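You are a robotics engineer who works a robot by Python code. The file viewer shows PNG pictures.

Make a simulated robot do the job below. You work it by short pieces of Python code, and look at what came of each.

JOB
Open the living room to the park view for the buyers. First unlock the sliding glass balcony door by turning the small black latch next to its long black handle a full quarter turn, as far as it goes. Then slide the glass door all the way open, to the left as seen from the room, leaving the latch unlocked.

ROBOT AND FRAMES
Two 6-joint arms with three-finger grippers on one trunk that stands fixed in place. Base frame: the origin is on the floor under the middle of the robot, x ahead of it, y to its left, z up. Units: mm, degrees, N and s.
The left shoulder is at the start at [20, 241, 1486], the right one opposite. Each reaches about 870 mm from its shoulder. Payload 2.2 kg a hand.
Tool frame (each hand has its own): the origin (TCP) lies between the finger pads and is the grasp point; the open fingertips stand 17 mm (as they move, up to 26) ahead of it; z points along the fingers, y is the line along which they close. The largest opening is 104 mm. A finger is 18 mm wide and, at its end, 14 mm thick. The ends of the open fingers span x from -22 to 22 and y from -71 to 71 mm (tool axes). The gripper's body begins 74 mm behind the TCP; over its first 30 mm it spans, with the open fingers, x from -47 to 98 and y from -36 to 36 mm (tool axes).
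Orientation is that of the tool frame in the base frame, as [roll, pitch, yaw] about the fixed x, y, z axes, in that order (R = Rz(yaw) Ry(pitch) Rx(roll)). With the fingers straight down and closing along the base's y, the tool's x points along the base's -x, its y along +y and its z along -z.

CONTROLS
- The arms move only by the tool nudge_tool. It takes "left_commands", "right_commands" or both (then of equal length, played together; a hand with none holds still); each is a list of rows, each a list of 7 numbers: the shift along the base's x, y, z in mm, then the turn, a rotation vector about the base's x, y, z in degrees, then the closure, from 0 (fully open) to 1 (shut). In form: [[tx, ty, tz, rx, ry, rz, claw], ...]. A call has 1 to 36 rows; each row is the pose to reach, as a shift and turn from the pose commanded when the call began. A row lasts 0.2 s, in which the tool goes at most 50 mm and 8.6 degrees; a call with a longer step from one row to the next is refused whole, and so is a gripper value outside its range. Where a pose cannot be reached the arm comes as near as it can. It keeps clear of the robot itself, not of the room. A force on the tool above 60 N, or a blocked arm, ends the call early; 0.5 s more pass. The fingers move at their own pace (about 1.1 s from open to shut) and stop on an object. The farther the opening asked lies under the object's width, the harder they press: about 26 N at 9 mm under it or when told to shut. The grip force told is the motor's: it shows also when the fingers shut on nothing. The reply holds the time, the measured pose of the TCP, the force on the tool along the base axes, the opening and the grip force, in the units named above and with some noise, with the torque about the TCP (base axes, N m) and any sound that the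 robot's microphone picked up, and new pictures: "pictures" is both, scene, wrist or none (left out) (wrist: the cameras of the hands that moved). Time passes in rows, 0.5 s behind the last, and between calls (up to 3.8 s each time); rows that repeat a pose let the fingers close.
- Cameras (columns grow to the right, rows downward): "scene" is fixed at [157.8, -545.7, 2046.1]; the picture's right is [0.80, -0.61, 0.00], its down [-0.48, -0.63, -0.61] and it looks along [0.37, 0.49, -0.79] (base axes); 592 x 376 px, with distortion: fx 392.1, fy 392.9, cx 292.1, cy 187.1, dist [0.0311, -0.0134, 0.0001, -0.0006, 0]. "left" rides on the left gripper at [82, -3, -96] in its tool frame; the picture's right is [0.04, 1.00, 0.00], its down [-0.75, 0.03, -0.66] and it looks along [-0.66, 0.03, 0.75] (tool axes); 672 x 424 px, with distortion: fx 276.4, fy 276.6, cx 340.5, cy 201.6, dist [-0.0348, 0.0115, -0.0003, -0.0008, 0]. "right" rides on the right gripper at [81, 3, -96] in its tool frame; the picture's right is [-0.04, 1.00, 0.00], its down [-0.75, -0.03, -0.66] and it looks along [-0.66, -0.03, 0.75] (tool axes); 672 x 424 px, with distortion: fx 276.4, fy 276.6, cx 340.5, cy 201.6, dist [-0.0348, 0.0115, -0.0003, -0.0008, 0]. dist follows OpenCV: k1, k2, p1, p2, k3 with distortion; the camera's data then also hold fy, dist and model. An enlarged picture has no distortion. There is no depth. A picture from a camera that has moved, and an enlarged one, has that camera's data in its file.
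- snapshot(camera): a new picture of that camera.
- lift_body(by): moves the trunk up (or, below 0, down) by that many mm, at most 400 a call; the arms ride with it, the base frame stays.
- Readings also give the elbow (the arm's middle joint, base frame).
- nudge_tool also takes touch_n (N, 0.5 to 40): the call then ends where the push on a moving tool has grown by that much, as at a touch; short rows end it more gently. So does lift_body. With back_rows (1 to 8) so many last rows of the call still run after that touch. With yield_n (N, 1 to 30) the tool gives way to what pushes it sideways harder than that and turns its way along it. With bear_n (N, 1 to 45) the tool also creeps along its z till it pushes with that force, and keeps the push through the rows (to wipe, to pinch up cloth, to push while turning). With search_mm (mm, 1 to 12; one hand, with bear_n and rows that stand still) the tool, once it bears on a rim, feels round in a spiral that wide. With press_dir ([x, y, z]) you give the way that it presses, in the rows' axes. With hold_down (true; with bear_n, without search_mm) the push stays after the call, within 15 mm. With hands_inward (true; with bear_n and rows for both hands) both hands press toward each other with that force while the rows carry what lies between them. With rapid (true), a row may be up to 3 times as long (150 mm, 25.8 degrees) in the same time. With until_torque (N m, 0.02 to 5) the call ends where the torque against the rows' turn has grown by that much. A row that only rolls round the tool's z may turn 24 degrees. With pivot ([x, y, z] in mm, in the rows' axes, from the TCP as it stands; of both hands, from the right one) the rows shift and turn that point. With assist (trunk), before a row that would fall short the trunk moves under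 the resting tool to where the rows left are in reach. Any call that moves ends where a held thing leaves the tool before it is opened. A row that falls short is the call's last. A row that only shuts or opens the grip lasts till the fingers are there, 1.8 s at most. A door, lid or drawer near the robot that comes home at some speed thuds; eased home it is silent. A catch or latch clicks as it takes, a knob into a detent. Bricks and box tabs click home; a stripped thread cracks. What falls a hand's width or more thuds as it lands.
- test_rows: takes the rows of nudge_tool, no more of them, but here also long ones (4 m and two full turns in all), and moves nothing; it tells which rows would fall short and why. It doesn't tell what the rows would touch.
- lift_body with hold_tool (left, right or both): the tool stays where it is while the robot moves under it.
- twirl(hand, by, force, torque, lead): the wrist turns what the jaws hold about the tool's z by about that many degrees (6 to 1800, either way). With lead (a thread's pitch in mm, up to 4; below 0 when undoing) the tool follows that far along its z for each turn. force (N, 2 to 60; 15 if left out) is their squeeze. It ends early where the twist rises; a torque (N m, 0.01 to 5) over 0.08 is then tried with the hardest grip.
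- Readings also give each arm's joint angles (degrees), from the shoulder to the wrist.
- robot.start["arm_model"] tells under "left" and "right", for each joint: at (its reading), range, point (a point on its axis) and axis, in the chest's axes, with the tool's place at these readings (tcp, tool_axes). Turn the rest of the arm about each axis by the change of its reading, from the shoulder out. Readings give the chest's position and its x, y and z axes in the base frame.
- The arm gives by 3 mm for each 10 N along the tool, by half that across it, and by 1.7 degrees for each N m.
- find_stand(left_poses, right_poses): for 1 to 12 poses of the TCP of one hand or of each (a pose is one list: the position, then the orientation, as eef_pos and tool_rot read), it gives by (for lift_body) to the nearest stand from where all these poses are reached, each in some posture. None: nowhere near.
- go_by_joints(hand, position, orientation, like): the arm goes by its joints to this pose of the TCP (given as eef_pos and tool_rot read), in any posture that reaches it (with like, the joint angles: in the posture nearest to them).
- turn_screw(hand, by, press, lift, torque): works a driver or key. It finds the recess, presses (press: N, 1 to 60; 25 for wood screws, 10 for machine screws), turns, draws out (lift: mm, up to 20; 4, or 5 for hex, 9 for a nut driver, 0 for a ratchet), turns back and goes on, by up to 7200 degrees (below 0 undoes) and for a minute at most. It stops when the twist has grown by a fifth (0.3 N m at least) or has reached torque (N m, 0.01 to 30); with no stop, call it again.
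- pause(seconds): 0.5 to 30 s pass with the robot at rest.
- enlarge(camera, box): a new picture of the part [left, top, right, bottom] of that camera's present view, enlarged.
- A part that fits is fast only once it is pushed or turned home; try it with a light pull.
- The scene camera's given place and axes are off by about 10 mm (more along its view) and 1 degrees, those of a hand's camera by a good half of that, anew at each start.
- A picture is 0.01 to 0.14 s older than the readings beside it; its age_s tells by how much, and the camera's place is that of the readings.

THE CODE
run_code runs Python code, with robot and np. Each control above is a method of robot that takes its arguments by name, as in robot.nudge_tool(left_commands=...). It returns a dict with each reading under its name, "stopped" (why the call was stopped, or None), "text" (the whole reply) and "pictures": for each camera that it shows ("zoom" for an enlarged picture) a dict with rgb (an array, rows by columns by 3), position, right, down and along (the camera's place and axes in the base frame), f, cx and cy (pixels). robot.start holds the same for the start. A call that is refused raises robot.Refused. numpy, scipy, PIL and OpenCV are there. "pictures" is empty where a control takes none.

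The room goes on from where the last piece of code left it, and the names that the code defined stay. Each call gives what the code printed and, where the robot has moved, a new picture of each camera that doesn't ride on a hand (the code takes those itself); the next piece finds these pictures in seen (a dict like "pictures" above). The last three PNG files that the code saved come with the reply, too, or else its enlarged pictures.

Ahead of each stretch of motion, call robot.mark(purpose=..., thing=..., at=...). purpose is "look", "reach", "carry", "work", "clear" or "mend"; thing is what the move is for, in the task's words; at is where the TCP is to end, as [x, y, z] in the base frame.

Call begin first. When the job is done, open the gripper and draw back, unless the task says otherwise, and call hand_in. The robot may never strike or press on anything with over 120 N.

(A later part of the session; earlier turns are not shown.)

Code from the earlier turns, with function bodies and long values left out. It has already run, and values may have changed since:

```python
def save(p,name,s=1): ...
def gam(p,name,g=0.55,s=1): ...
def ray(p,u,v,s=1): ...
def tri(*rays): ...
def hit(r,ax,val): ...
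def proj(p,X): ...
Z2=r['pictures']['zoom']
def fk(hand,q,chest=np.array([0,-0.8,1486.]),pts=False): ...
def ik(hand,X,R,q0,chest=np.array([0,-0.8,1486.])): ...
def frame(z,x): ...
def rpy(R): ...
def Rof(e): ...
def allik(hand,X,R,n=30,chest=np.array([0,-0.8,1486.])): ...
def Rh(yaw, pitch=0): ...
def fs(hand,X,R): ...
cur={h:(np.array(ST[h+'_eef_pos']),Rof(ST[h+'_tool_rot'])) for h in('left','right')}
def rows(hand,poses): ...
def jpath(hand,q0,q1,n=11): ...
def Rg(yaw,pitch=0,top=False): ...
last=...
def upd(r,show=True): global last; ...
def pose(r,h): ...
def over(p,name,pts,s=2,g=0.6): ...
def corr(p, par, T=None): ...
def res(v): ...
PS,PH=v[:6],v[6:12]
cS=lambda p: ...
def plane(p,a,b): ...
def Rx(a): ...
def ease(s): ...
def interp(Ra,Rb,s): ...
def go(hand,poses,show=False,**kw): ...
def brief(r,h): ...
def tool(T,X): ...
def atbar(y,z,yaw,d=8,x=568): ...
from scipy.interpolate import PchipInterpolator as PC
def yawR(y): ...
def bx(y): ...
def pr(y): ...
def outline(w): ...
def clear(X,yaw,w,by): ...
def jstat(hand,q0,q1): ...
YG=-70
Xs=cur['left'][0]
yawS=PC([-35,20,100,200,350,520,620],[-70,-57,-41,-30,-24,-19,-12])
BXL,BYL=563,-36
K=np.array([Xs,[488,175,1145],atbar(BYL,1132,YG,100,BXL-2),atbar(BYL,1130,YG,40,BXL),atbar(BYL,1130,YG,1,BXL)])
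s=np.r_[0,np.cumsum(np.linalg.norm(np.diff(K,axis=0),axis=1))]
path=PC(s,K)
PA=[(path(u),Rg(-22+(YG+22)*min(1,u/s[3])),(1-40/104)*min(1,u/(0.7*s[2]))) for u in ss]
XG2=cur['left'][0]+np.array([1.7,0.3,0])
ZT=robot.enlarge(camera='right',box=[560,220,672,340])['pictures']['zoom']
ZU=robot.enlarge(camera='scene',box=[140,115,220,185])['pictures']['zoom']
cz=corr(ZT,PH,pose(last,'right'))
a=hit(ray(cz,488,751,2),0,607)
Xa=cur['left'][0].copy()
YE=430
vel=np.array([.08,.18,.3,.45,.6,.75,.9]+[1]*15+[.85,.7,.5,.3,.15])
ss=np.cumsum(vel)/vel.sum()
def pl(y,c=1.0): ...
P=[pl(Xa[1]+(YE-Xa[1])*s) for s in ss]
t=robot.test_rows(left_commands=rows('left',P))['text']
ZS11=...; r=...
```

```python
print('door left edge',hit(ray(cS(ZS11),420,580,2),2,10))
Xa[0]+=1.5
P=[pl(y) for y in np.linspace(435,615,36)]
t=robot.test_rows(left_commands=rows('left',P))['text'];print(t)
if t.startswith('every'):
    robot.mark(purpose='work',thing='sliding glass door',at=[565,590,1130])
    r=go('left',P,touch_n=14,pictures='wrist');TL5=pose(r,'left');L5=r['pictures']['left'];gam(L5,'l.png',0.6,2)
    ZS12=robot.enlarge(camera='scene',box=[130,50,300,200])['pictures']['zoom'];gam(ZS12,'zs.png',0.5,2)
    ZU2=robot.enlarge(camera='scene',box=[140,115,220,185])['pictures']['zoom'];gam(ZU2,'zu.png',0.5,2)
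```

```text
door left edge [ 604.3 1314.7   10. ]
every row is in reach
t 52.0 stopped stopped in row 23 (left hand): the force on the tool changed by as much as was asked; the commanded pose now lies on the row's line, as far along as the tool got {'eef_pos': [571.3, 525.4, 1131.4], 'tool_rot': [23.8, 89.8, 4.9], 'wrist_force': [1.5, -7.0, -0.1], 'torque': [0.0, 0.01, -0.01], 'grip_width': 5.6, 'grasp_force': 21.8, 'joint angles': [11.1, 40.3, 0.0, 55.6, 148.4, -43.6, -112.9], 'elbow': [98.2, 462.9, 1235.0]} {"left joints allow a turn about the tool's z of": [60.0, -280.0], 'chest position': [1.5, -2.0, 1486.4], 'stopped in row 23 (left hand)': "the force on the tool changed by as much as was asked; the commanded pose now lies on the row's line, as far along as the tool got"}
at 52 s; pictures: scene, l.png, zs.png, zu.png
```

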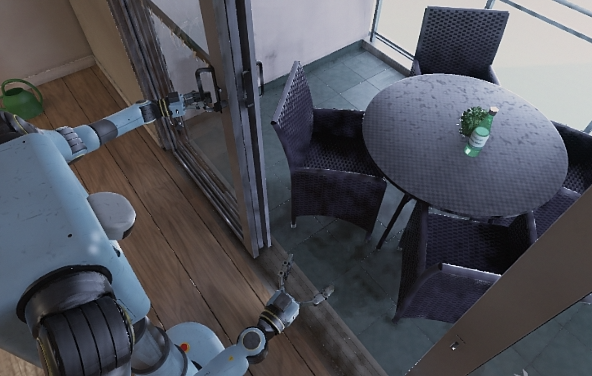

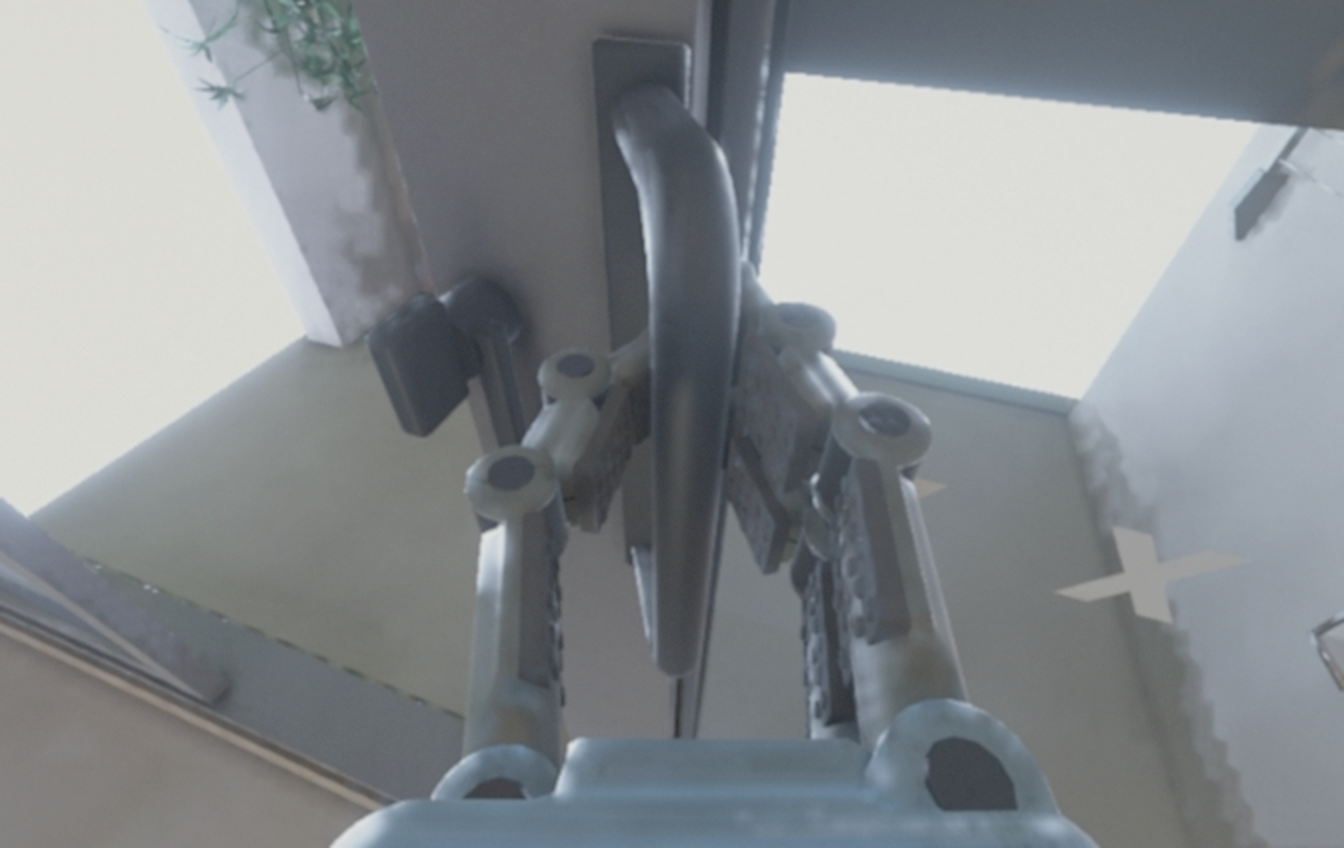

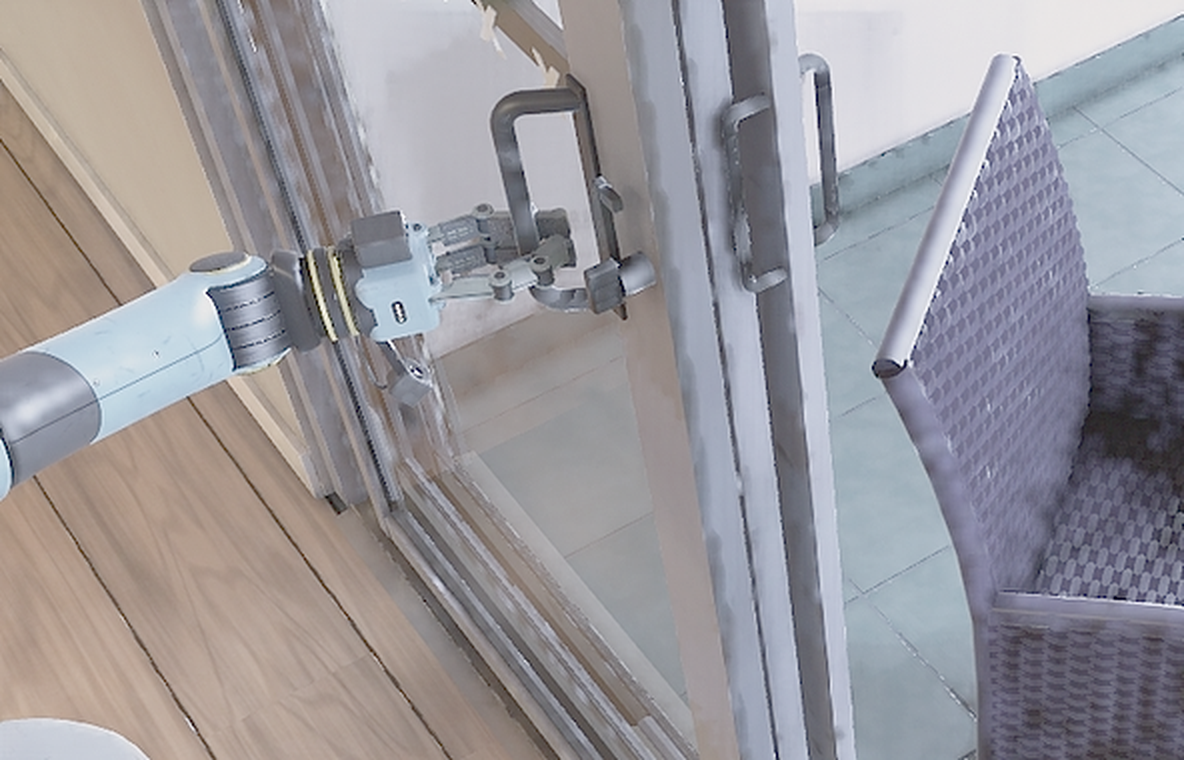

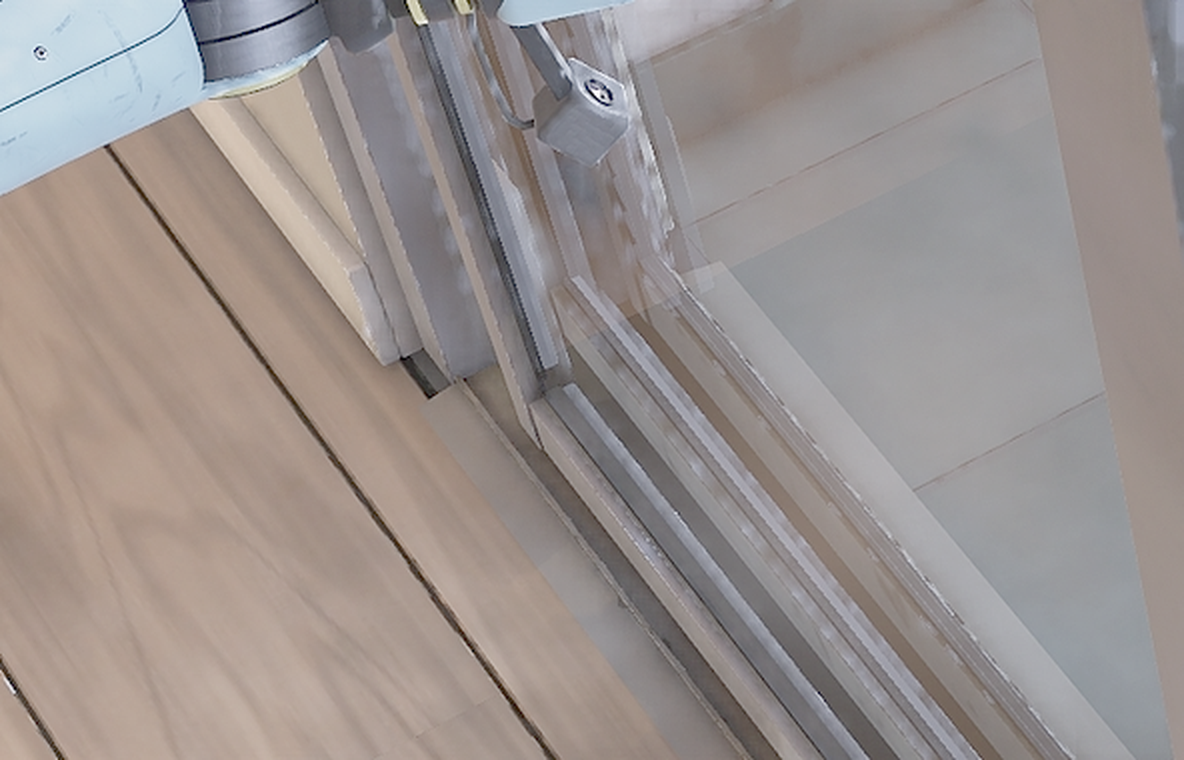

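```python
print('door left edge',hit(ray(cS(ZU2),528,428,2),2,10),'jamb',hit(ray(cS(ZU2),480,367,2),2,10))
ZT2=robot.enlarge(camera='right',box=[610,230,672,300])['pictures']['zoom'];gam(ZT2,'zr.png',0.6,2)
ZV=robot.enlarge(camera='scene',box=[225,215,295,275])['pictures']['zoom'];gam(ZV,'zv.png',0.5,2)
ZW=robot.enlarge(camera='right',box=[400,0,672,380])['pictures']['zoom'];gam(ZW,'zw.png',0.6,2)
```

```text
door left edge [ 608.  1428.8   10. ] jamb [ 607.2 1496.2   10. ]
at 52 s; pictures: zr.png, zv.png, zw.png
```

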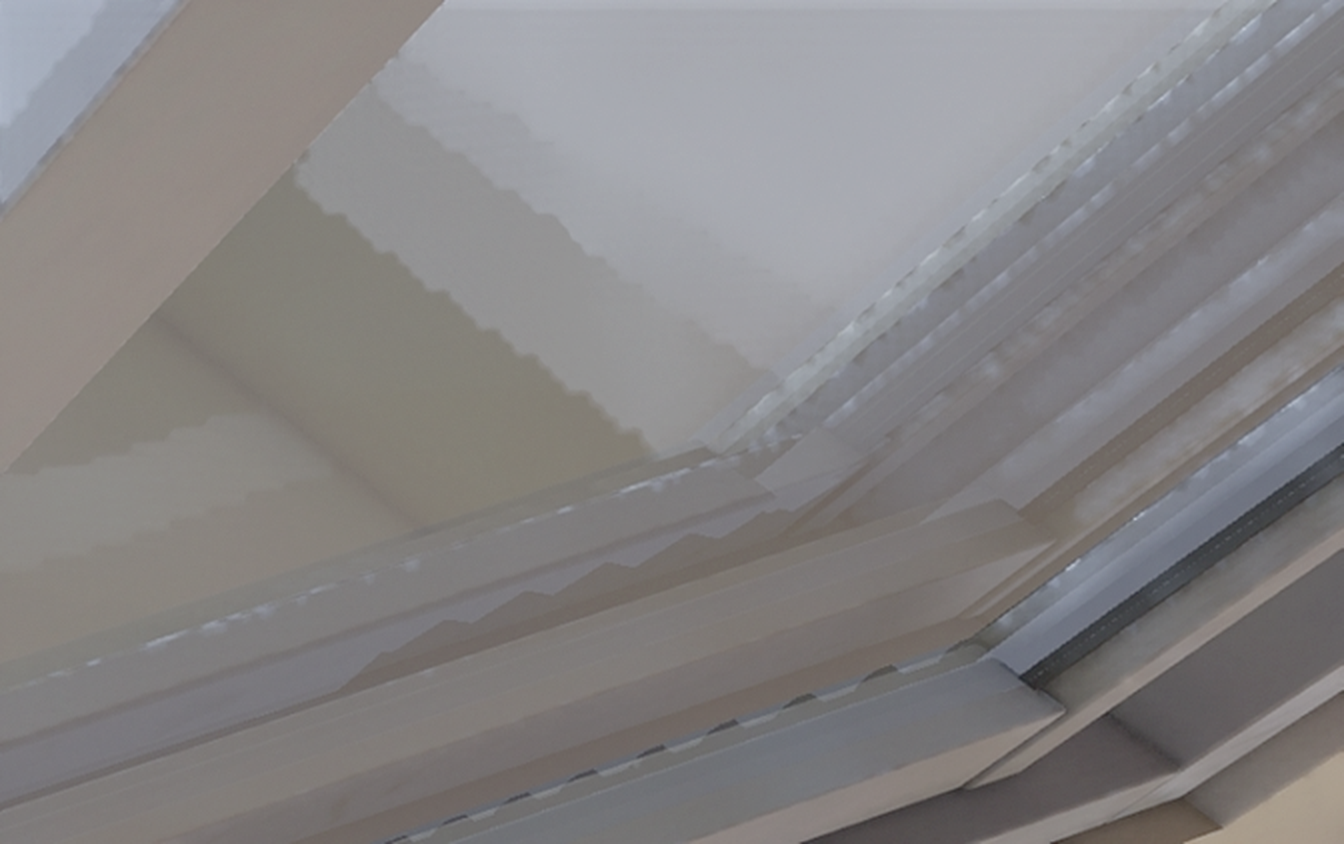

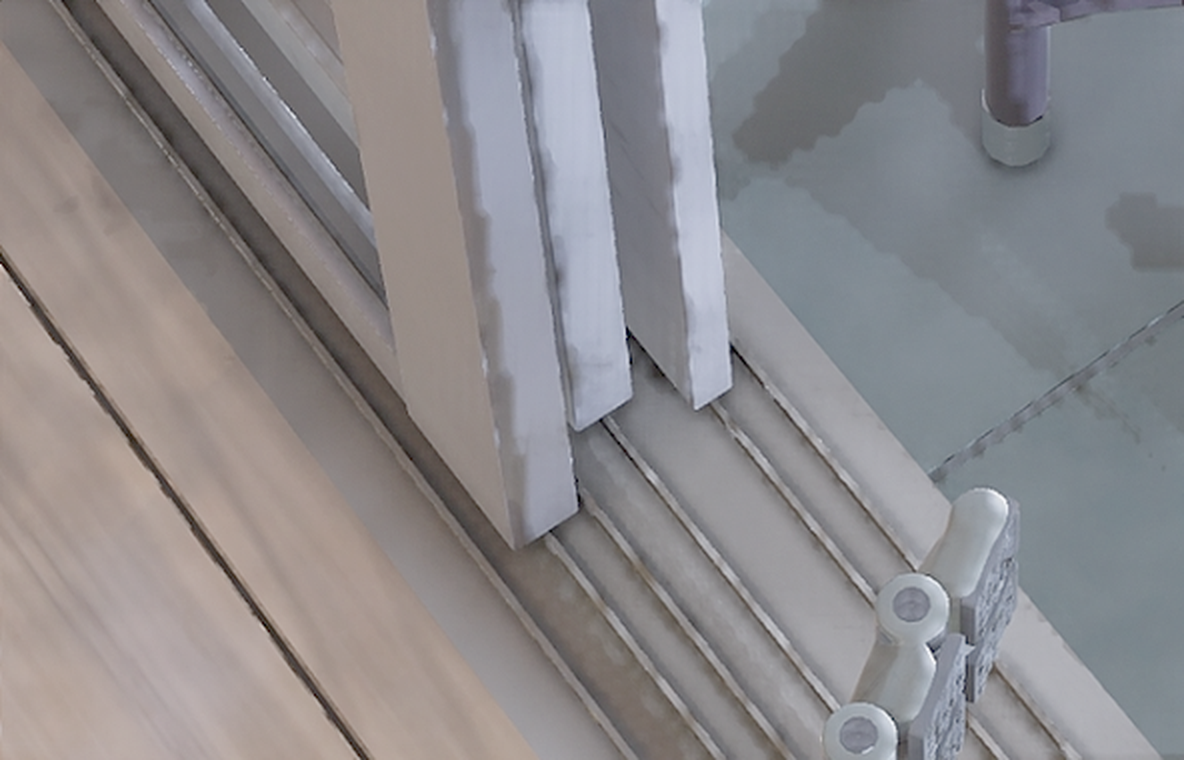

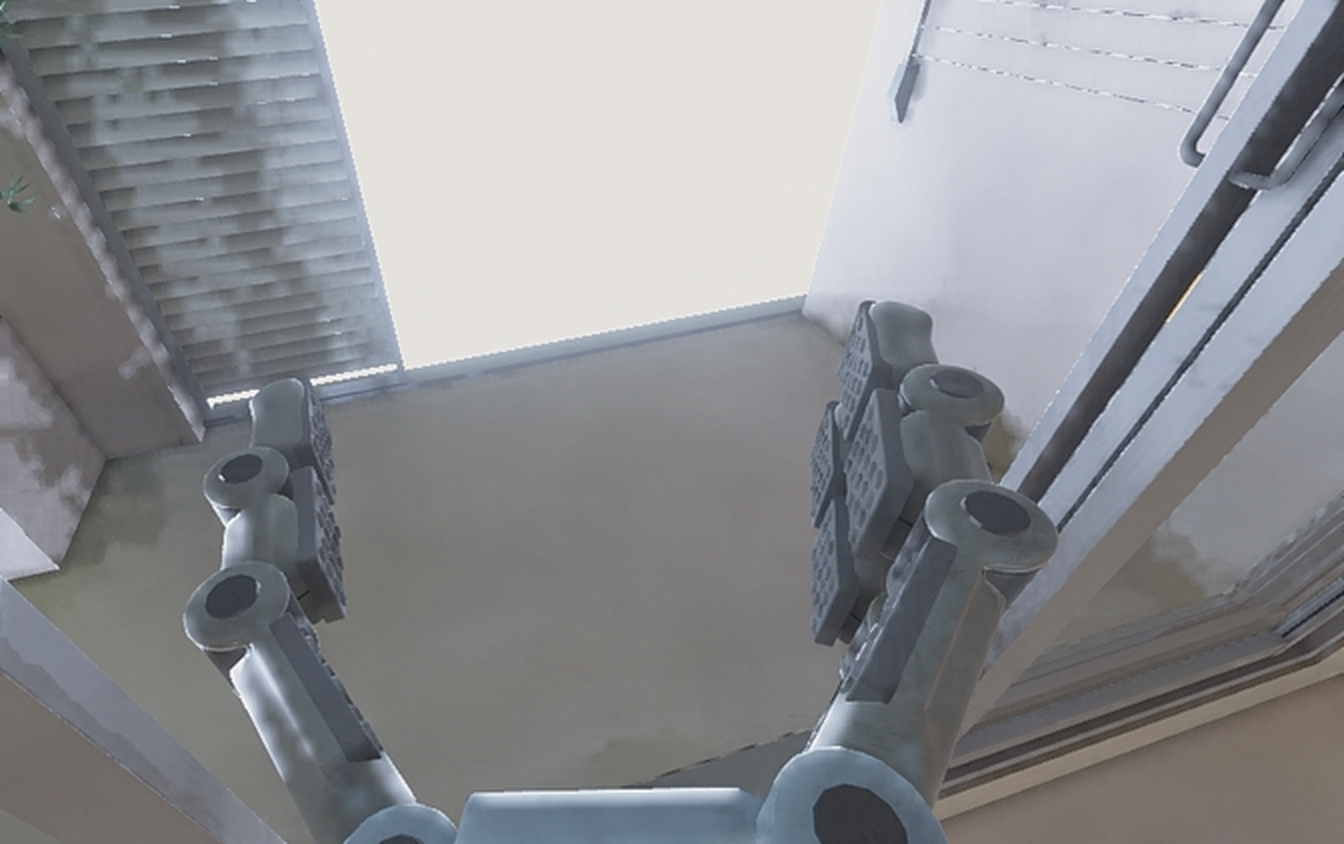

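```python
Xc,Rc=cur['left']
P=[(Xc+np.array([-0.15*d,d,0]),Rc,1.0) for d in np.arange(3,37,3)]
robot.mark(purpose='work',thing='sliding glass door',at=Xc.tolist())
r=go('left',P,touch_n=32,pictures='wrist');gam(r['pictures']['left'],'l.png',0.6,2)
ZV2=robot.enlarge(camera='scene',box=[225,215,295,275])['pictures']['zoom'];gam(ZV2,'zv.png',0.5,2)
```

```text
t 53.5 stopped stopped in row 4 (left hand): the held thing left the tool; the commanded pose is now the measured one {'eef_pos': [571.4, 525.4, 1131.3], 'tool_rot': [33.6, 89.5, 14.5], 'wrist_force': [1.2, -9.2, 1.4], 'torque': [0.02, -0.05, 0.05], 'grip_width': 5.6, 'grasp_force': 22.3, 'joint angles': [11.4, 40.2, 0.0, 55.2, 148.2, -44.0, -113.1], 'elbow': [98.4, 461.4, 1235.4]} {"left joints allow a turn about the tool's z of": [60.0, -280.0], 'chest position': [-0.4, -1.4, 1486.0], 'stopped in row 4 (left hand)': 'the held thing left the tool; the commanded pose is now the measured one'}
at 53 s; pictures: scene, l.png, zv.png
```

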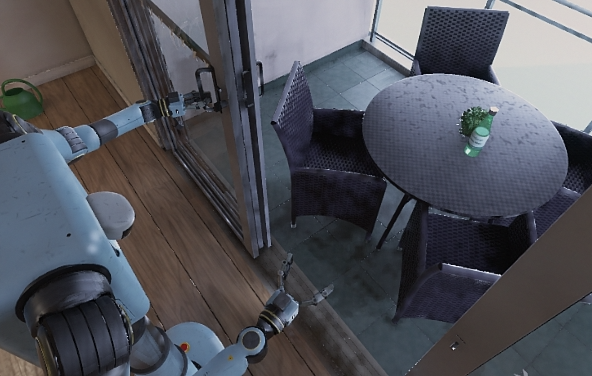

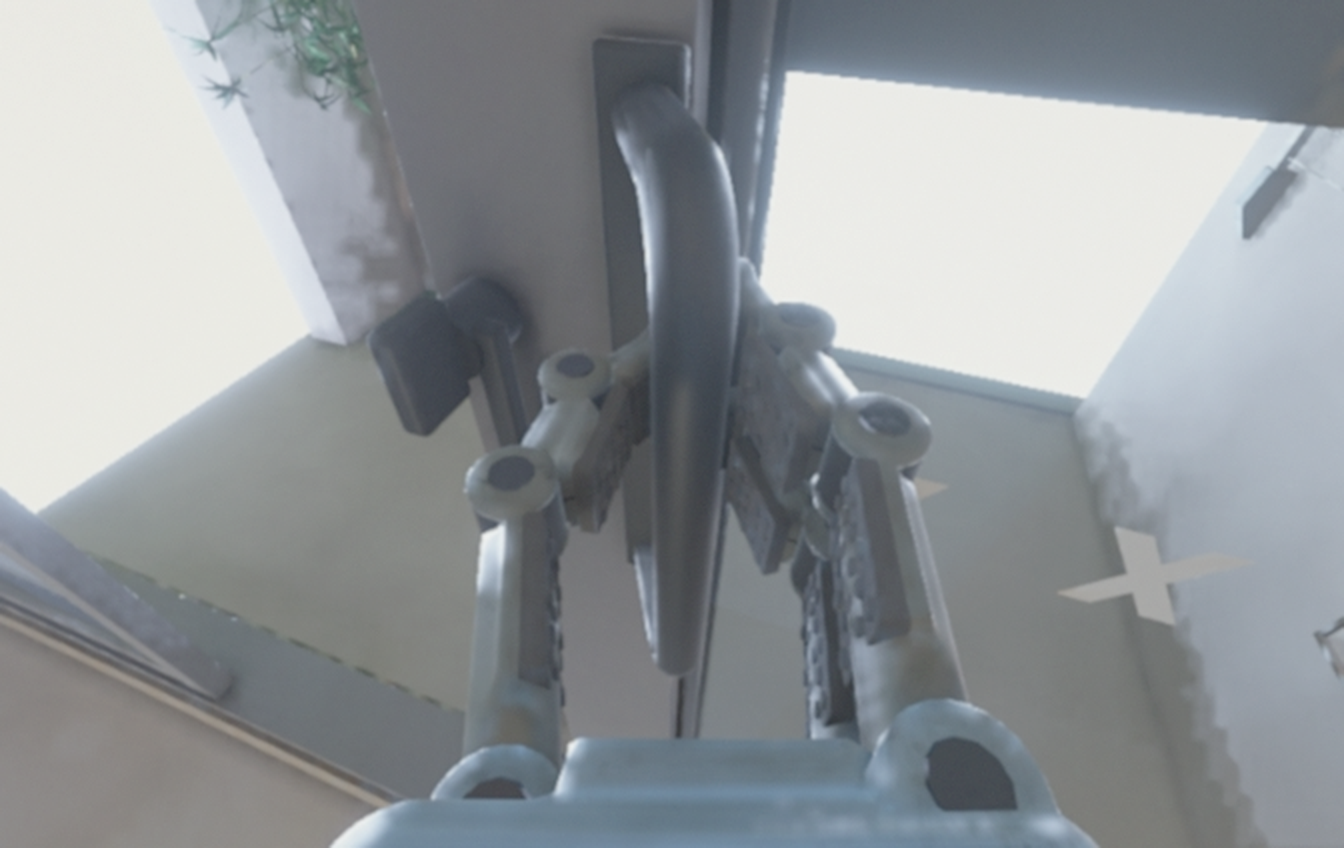

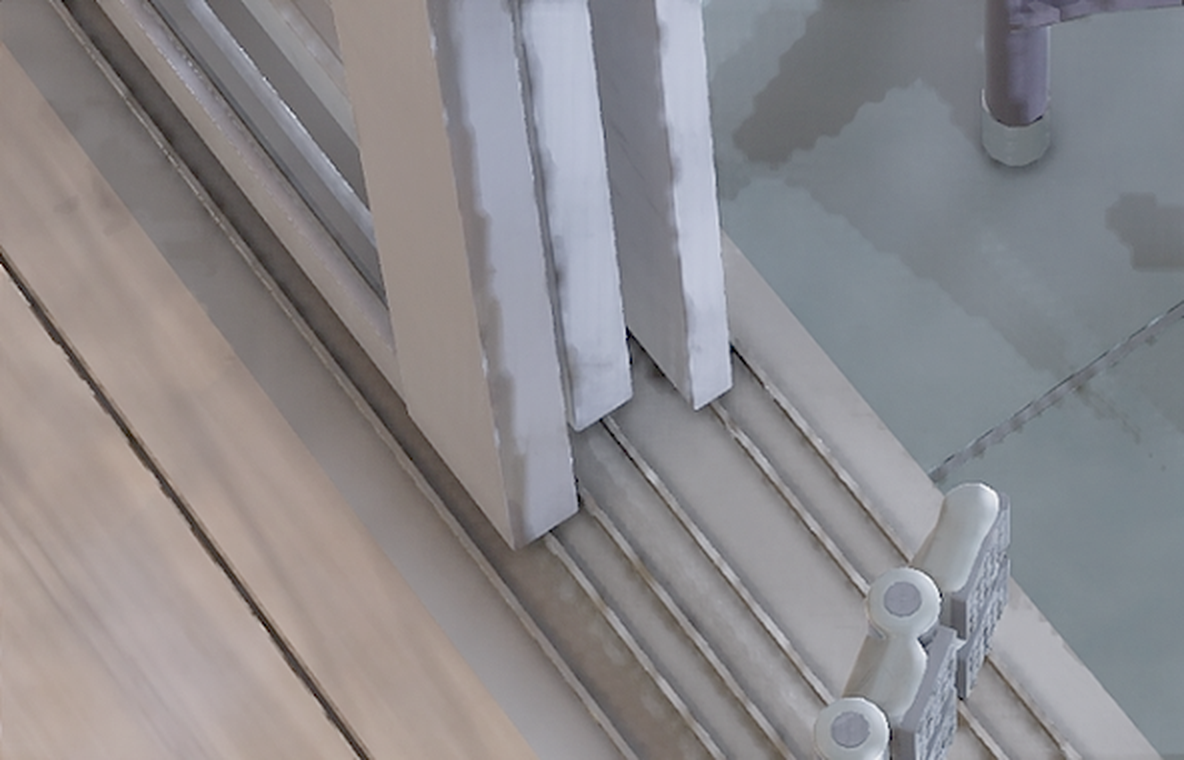

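```python
Xc,Rc=cur['left']
P=[(Xc+np.array([dx,d,0]),Rc,1.0) for dx,d in [(-4,2),(-7,6),(-8,10),(-9,13),(-9,16)]]
robot.mark(purpose='work',thing='sliding glass door',at=Xc.tolist())
r=go('left',P,pictures='wrist');gam(r['pictures']['left'],'l.png',0.6,2)
ZV2=robot.enlarge(camera='scene',box=[225,215,295,275])['pictures']['zoom'];gam(ZV2,'zv.png',0.5,2)
```

```text
t 55.0 stopped None {'eef_pos': [571.0, 525.6, 1131.3], 'tool_rot': [39.0, 89.5, 19.3], 'wrist_force': [16.0, -41.3, 0.1], 'torque': [0.04, 0.15, 0.13], 'grip_width': 5.6, 'grasp_force': 21.7, 'joint angles': [11.6, 40.8, 0.0, 53.7, 149.0, -45.9, -113.5], 'elbow': [102.8, 465.5, 1237.9]} {"left joints allow a turn about the tool's z of": [60.0, -280.0], 'chest position': [5.0, -6.8, 1485.7]}
at 55 s; pictures: scene, l.png, zv.png
```

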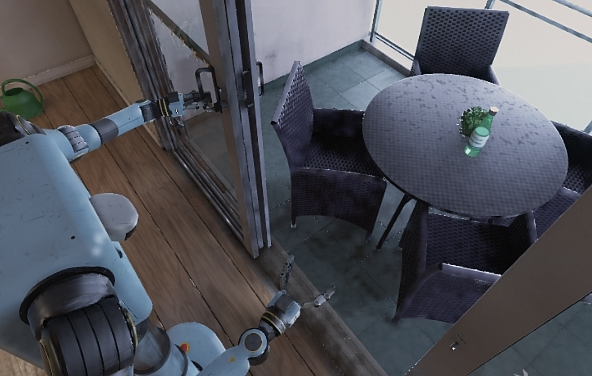

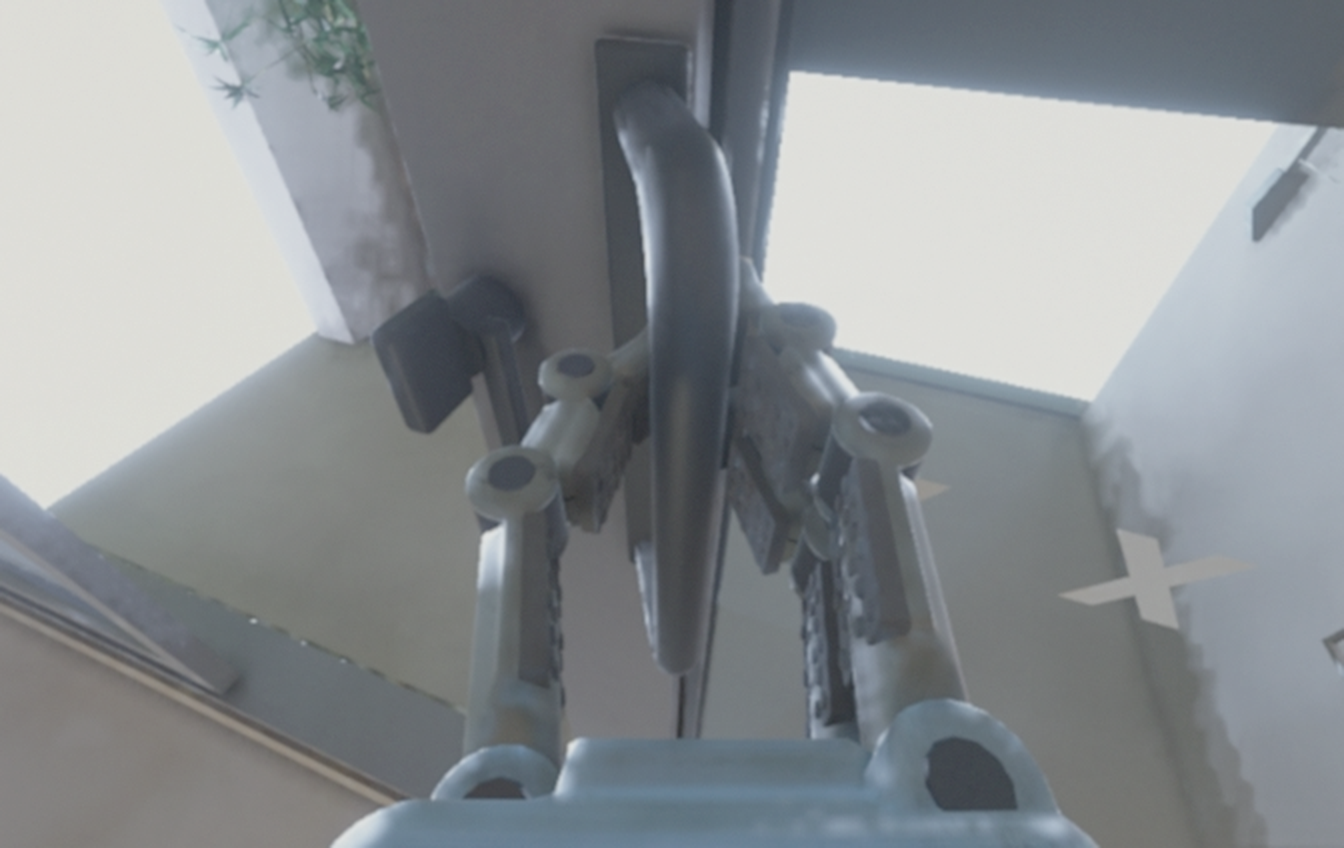

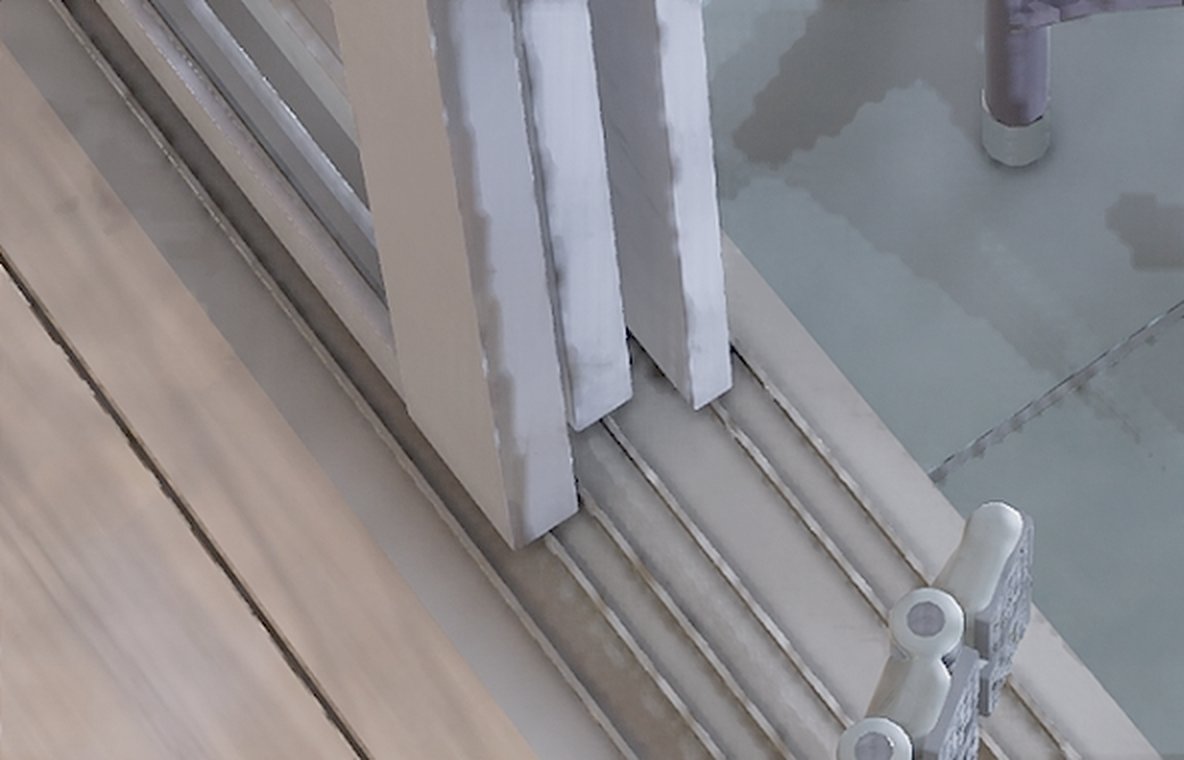

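```python
zt=Rc[:,2];Xn=Xc+np.array([0,-3.,0]);Xend=Xn-130*zt+np.array([0,-20,0])
robot.mark(purpose='clear',thing='long black handle of the sliding glass door',at=Xend.tolist())
r=go('left',[(Xc+np.array([-4,6.,0]),Rc,1.0),(Xc+np.array([0,-1.,0]),Rc,0.85),(Xn,Rc,1-48/104)])
if r['left_grip_width']>40:
    P=[(Xn-d*zt+np.array([0,dy,0]),Rc,c) for d,dy,c in [(8,0,.54),(25,0,.54),(50,0,.5),(80,-5,.3),(107,-12,.1),(124,-18,0),(130,-20,0)]]
    t=robot.test_rows(left_commands=rows('left',P))['text'];print(t)
    if t.startswith('every'):
        r=go('left',P,pictures='wrist');TL6=pose(r,'left');L6=r['pictures']['left'];gam(L6,'l.png',0.6,2)
ZV3=robot.enlarge(camera='scene',box=[225,215,295,275])['pictures']['zoom'];gam(ZV3,'zv.png',0.5,2)
ZL=robot.enlarge(camera='scene',box=[180,55,250,120])['pictures']['zoom'];gam(ZL,'zl.png',0.5,2)
```

```text
t 56.3 stopped None {'eef_pos': [570.0, 524.6, 1129.1], 'tool_rot': [14.5, 89.8, -4.6], 'wrist_force': [-0.3, 0.3, 0.0], 'torque': [0.01, 0.0, -0.01], 'grip_width': 48.5, 'grasp_force': 0.0, 'joint angles': [11.2, 40.2, 0.0, 55.4, 148.2, -43.9, -113.0], 'elbow': [99.5, 464.7, 1237.4]} {"left joints allow a turn about the tool's z of": [60.0, -280.0], 'chest position': [0.3, 0.2, 1485.3]}
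left hand would fall short: row 4, 5, 6, 7 (row 4: joint 4 at its end (1 is at the shoulder); short by 14.0 mm and 0.0 degrees; another posture of the arm reaches the last pose; with assist the robot looks for a place from which the rows are in reach)
at 56 s; pictures: scene, zv.png, zl.png
```

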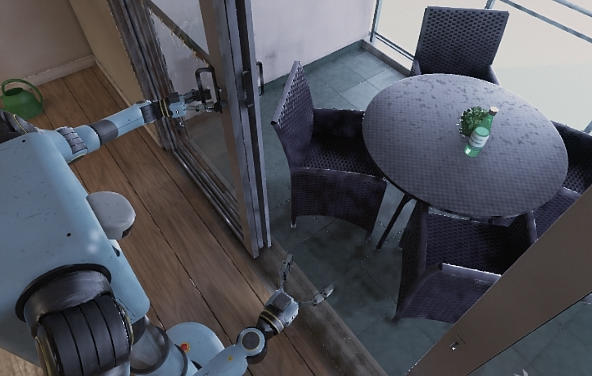

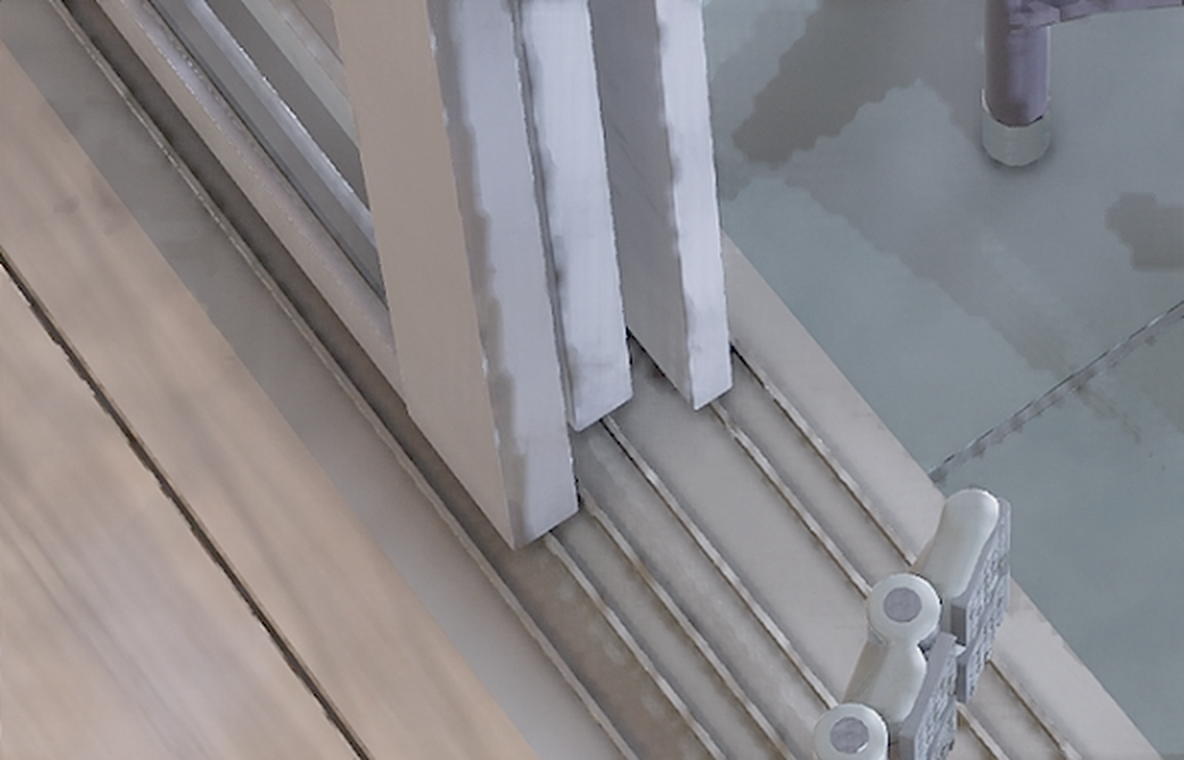

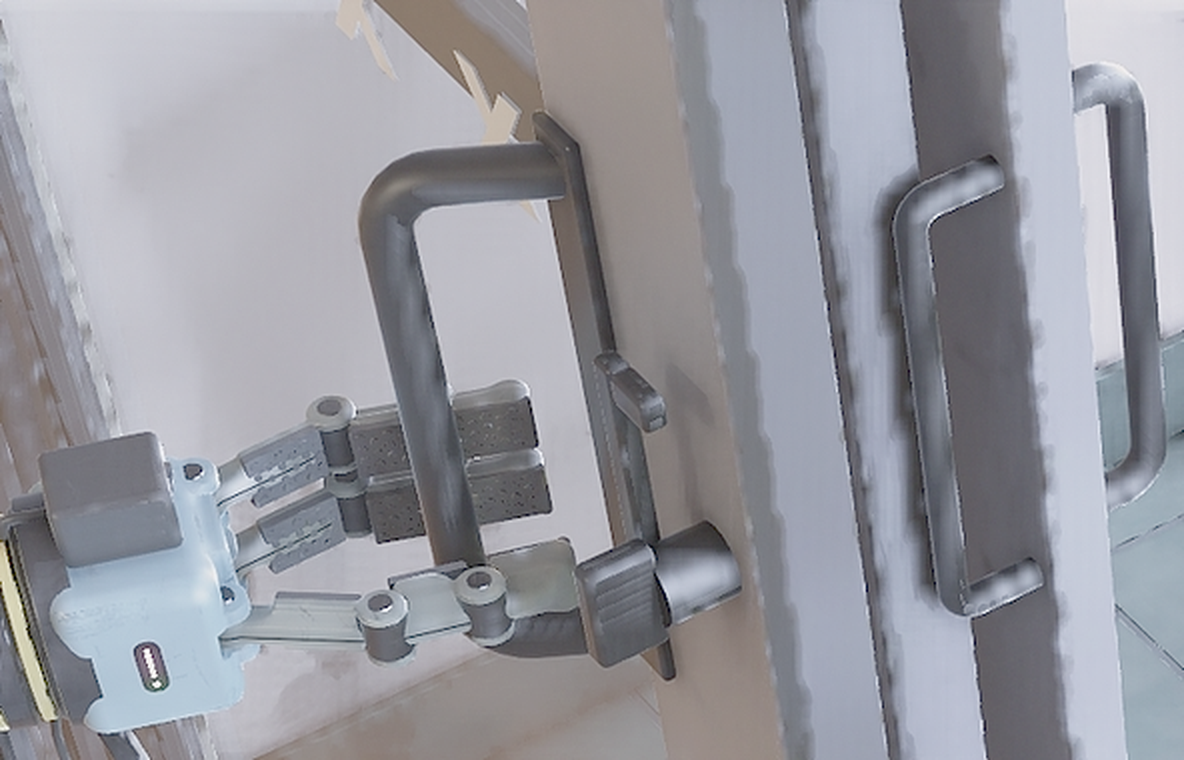

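```python
yc=np.degrees(np.arctan2(Rc[1,2],Rc[0,2]))
P=[(Xn-d*zt+np.array([0,dy,dz]),Rg(yc,pit),c) for d,dy,dz,pit,c in [(8,0,0,0,.54),(25,0,1,1,.54),(50,0,4,4,.5),(80,-8,10,10,.3),(107,-20,16,15,.1),(124,-29,19,18,0),(130,-32,20,19,0)]]
t=robot.test_rows(left_commands=rows('left',P))['text'];print(t)
if t.startswith('every'):
    robot.mark(purpose='clear',thing='long black handle of the sliding glass door',at=P[-1][0].tolist())
    r=go('left',P,pictures='wrist');TL6=pose(r,'left');L6=r['pictures']['left'];gam(L6,'l.png',0.6,2)
    ZV3=robot.enlarge(camera='scene',box=[225,215,295,275])['pictures']['zoom'];gam(ZV3,'zv.png',0.5,2)
    ZL=robot.enlarge(camera='scene',box=[180,55,250,120])['pictures']['zoom'];gam(ZL,'zl.png',0.5,2)
```

```text
left hand would fall short: row 5, 6, 7 (row 5: joint 4 at its end (1 is at the shoulder); short by 16.0 mm and 3.0 degrees; another posture of the arm reaches the last pose; with assist the robot looks for a place from which the rows are in reach)
at 56 s; pictures: scene
```

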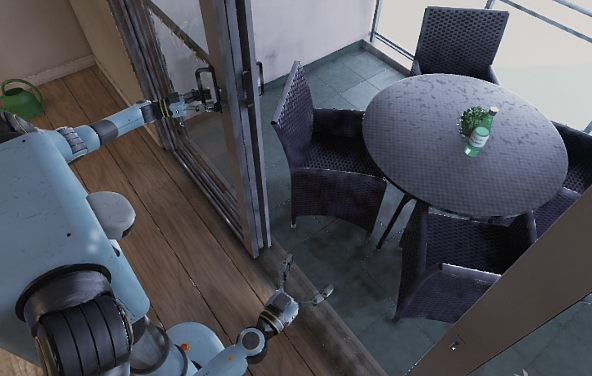

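```python
q0=np.array(last['left_joint angles'])
def ret(dy,dz,pit,dyaw):
    return [(Xn-d*zt+np.array([0,dy*s,dz*s]),Rg(yc+dyaw*s2,pit*s2),c) for d,s,s2,c in [(8,0,0,.54),(25,0,.05,.54),(48,.02,.2,.54),(72,.25,.45,.4),(92,.6,.75,.2),(105,.9,.93,0),(110,1,1,0)]]
for a in [(-30,0,0,0),(-60,0,0,0),(-90,0,0,0),(-60,0,10,0),(-60,0,-10,0),(-60,30,0,0),(-60,0,0,10),(-60,0,0,-10),(-30,0,15,0),(-90,0,15,0)]:
    q=q0;o=[]
    for X,R,c in ret(*a):
        q,e=ik('left',X,R,q);o.append((round(q[4]),round(e)))
    print(a,o)
```

```text
(-30, 0, 0, 0) [(149, 0), (153, 0), (159, 0), (164, 3), (164, 17), (164, 25), (164, 29)]
(-60, 0, 0, 0) [(149, 0), (153, 0), (159, 0), (164, 4), (164, 18), (164, 27), (164, 30)]
(-90, 0, 0, 0) [(149, 0), (153, 0), (159, 0), (164, 4), (164, 18), (164, 26), (164, 28)]
(-60, 0, 10, 0) [(149, 0), (152, 0), (157, 0), (162, 0), (164, 4), (164, 10), (164, 12)]
(-60, 0, -10, 0) [(149, 0), (154, 0), (161, 0), (164, 12), (164, 30), (164, 42), (164, 47)]
(-60, 30, 0, 0) [(149, 0), (153, 0), (159, 0), (164, 6), (164, 24), (164, 36), (164, 40)]
(-60, 0, 0, 10) [(149, 0), (154, 0), (161, 0), (164, 16), (164, 38), (164, 51), (164, 55)]
(-60, 0, 0, -10) [(149, 0), (153, 0), (156, 0), (160, 0), (162, 0), (164, 1), (164, 2)]
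(-30, 0, 15, 0) [(149, 0), (152, 0), (155, 0), (159, 0), (162, 0), (164, 2), (164, 4)]
(-90, 0, 15, 0) [(149, 0), (152, 0), (155, 0), (159, 0), (161, 0), (162, 0), (162, 0)]
at 56 s; pictures: none, as the robot has not moved
```

```python
P=ret(-40,-20,12,-8)
t=robot.test_rows(left_commands=rows('left',P))['text'];print(t)
if t.startswith('every'):
    robot.mark(purpose='clear',thing='long black handle of the sliding glass door',at=P[-1][0].tolist())
    r=go('left',P,pictures='wrist');TL6=pose(r,'left');L6=r['pictures']['left'];gam(L6,'l.png',0.6,2)
    ZV3=robot.enlarge(camera='scene',box=[225,215,295,275])['pictures']['zoom'];gam(ZV3,'zv.png',0.5,2)
    ZL=robot.enlarge(camera='scene',box=[180,55,250,120])['pictures']['zoom'];gam(ZL,'zl.png',0.5,2)
```

```text
every row is in reach
t 58.2 stopped None {'eef_pos': [465.1, 521.3, 1107.9], 'tool_rot': [-178.9, 77.9, 154.4], 'wrist_force': [-0.8, -0.5, 0.1], 'torque': [0.01, -0.02, -0.01], 'grip_width': 103.9, 'grasp_force': 0.1, 'joint angles': [-12.4, 54.2, 0.0, 73.7, 155.2, -40.4, -109.0], 'elbow': [6.8, 517.4, 1283.8]} {"left joints allow a turn about the tool's z of": [60.0, -280.0], 'chest position': [0.1, 0.3, 1485.3]}
at 58 s; pictures: scene, l.png, zv.png, zl.png
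```

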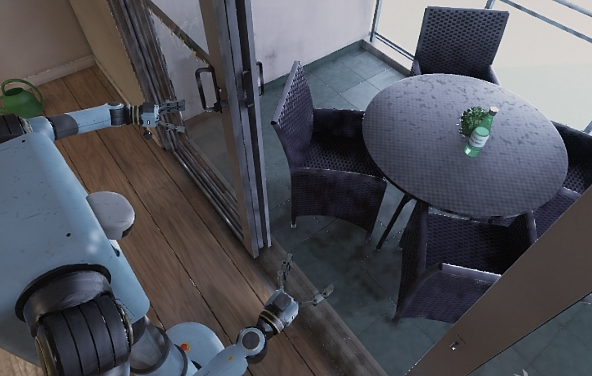

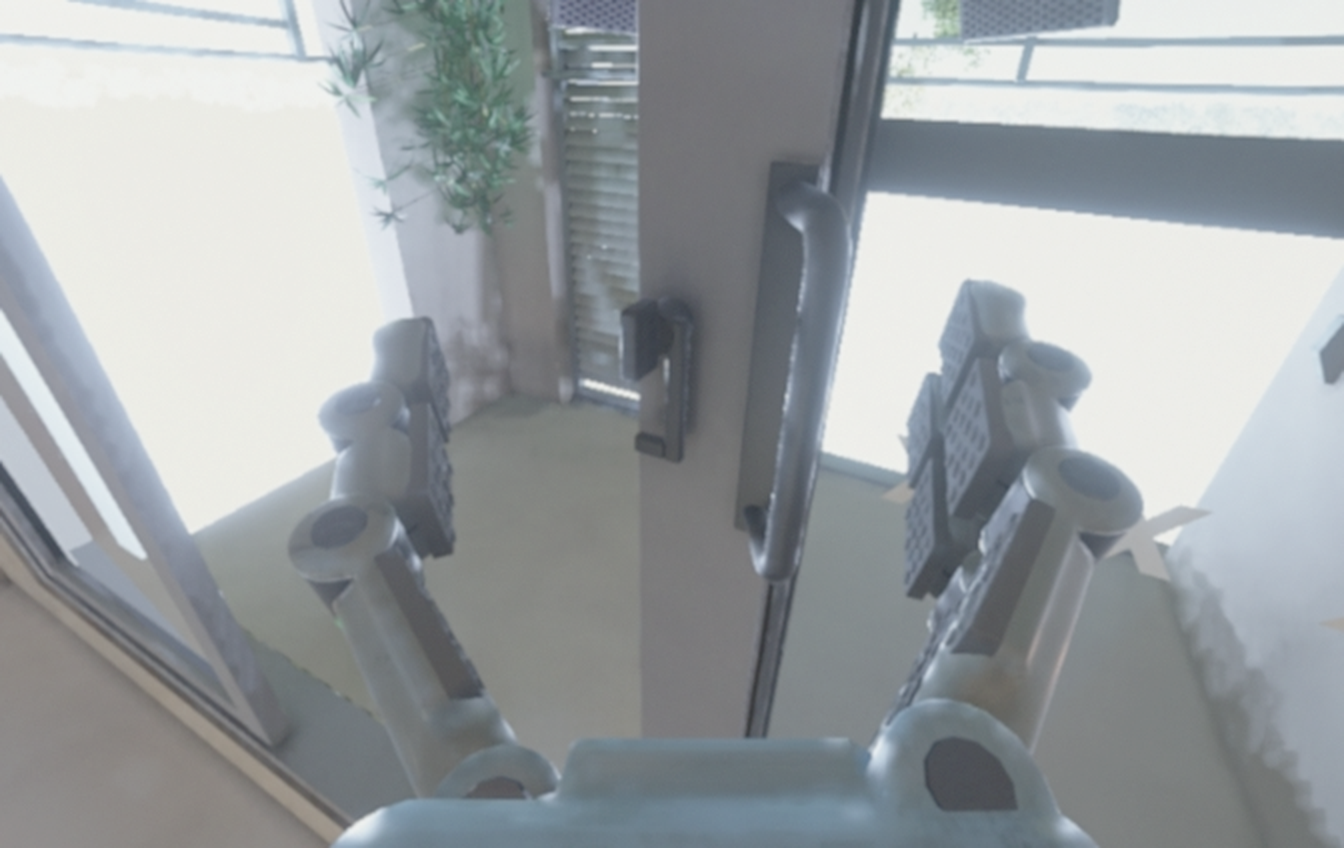

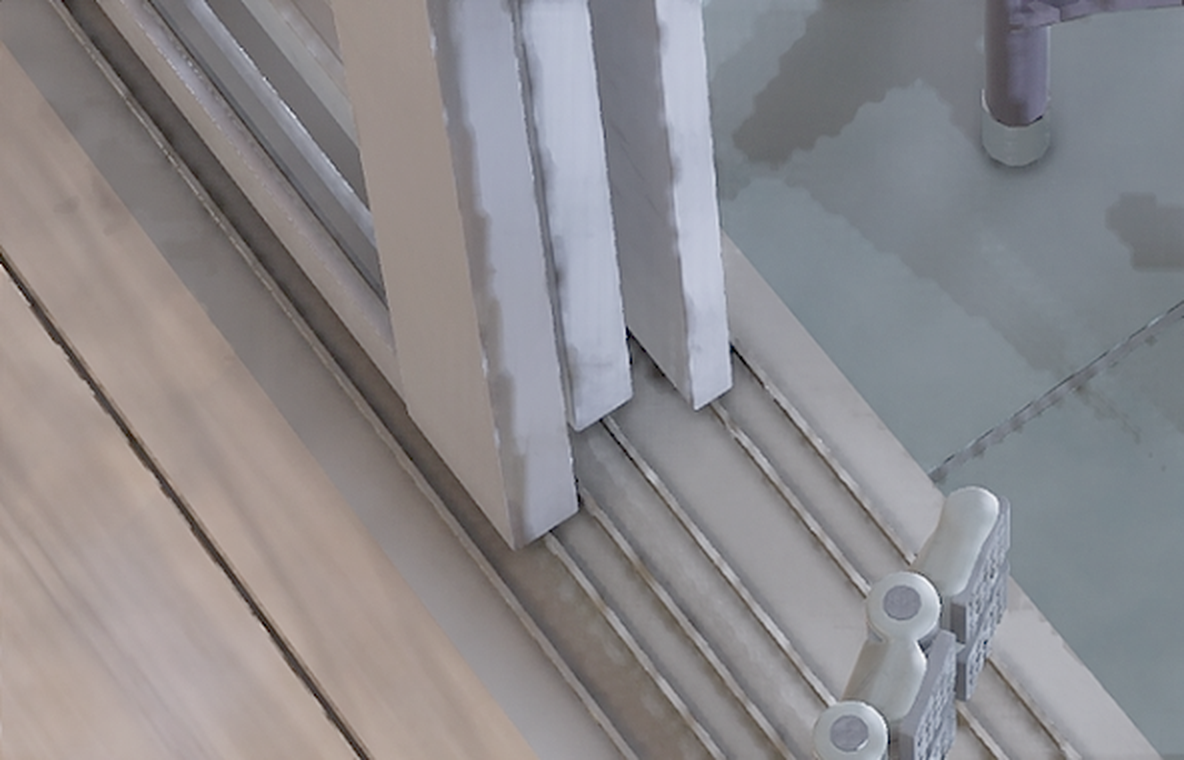

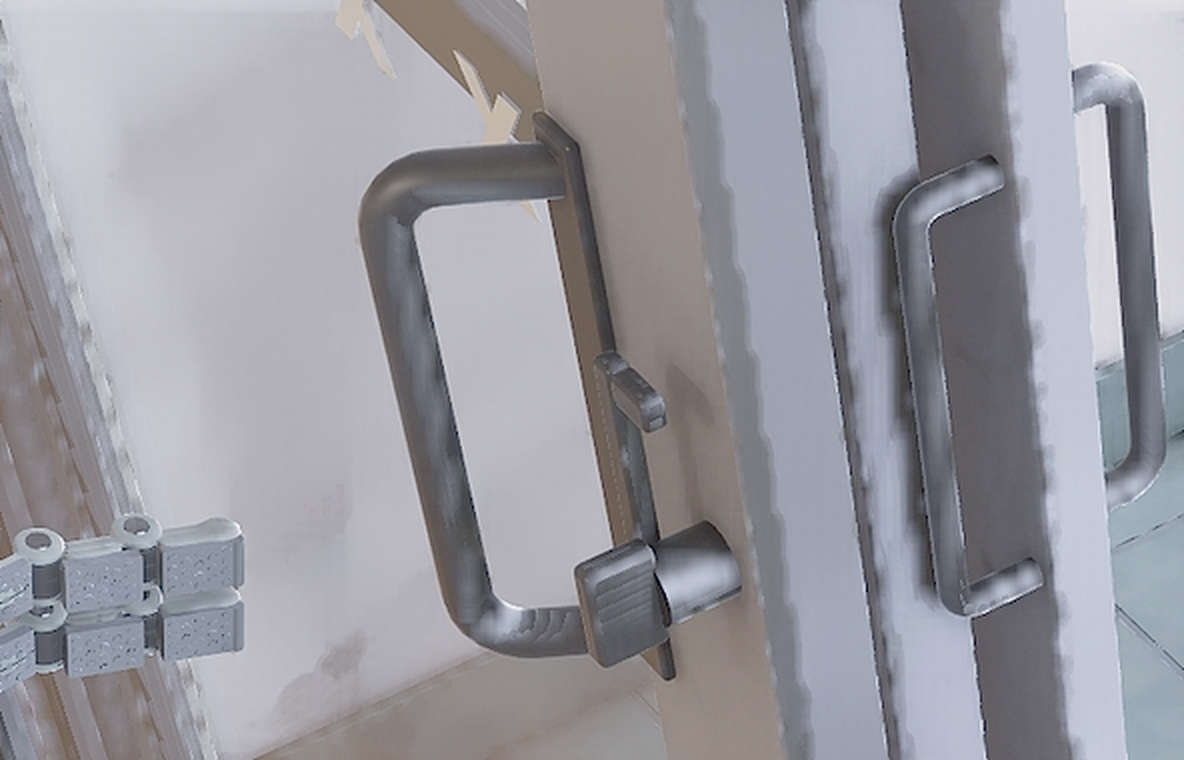

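Request:
hand_in()

```text
Handed in.
```

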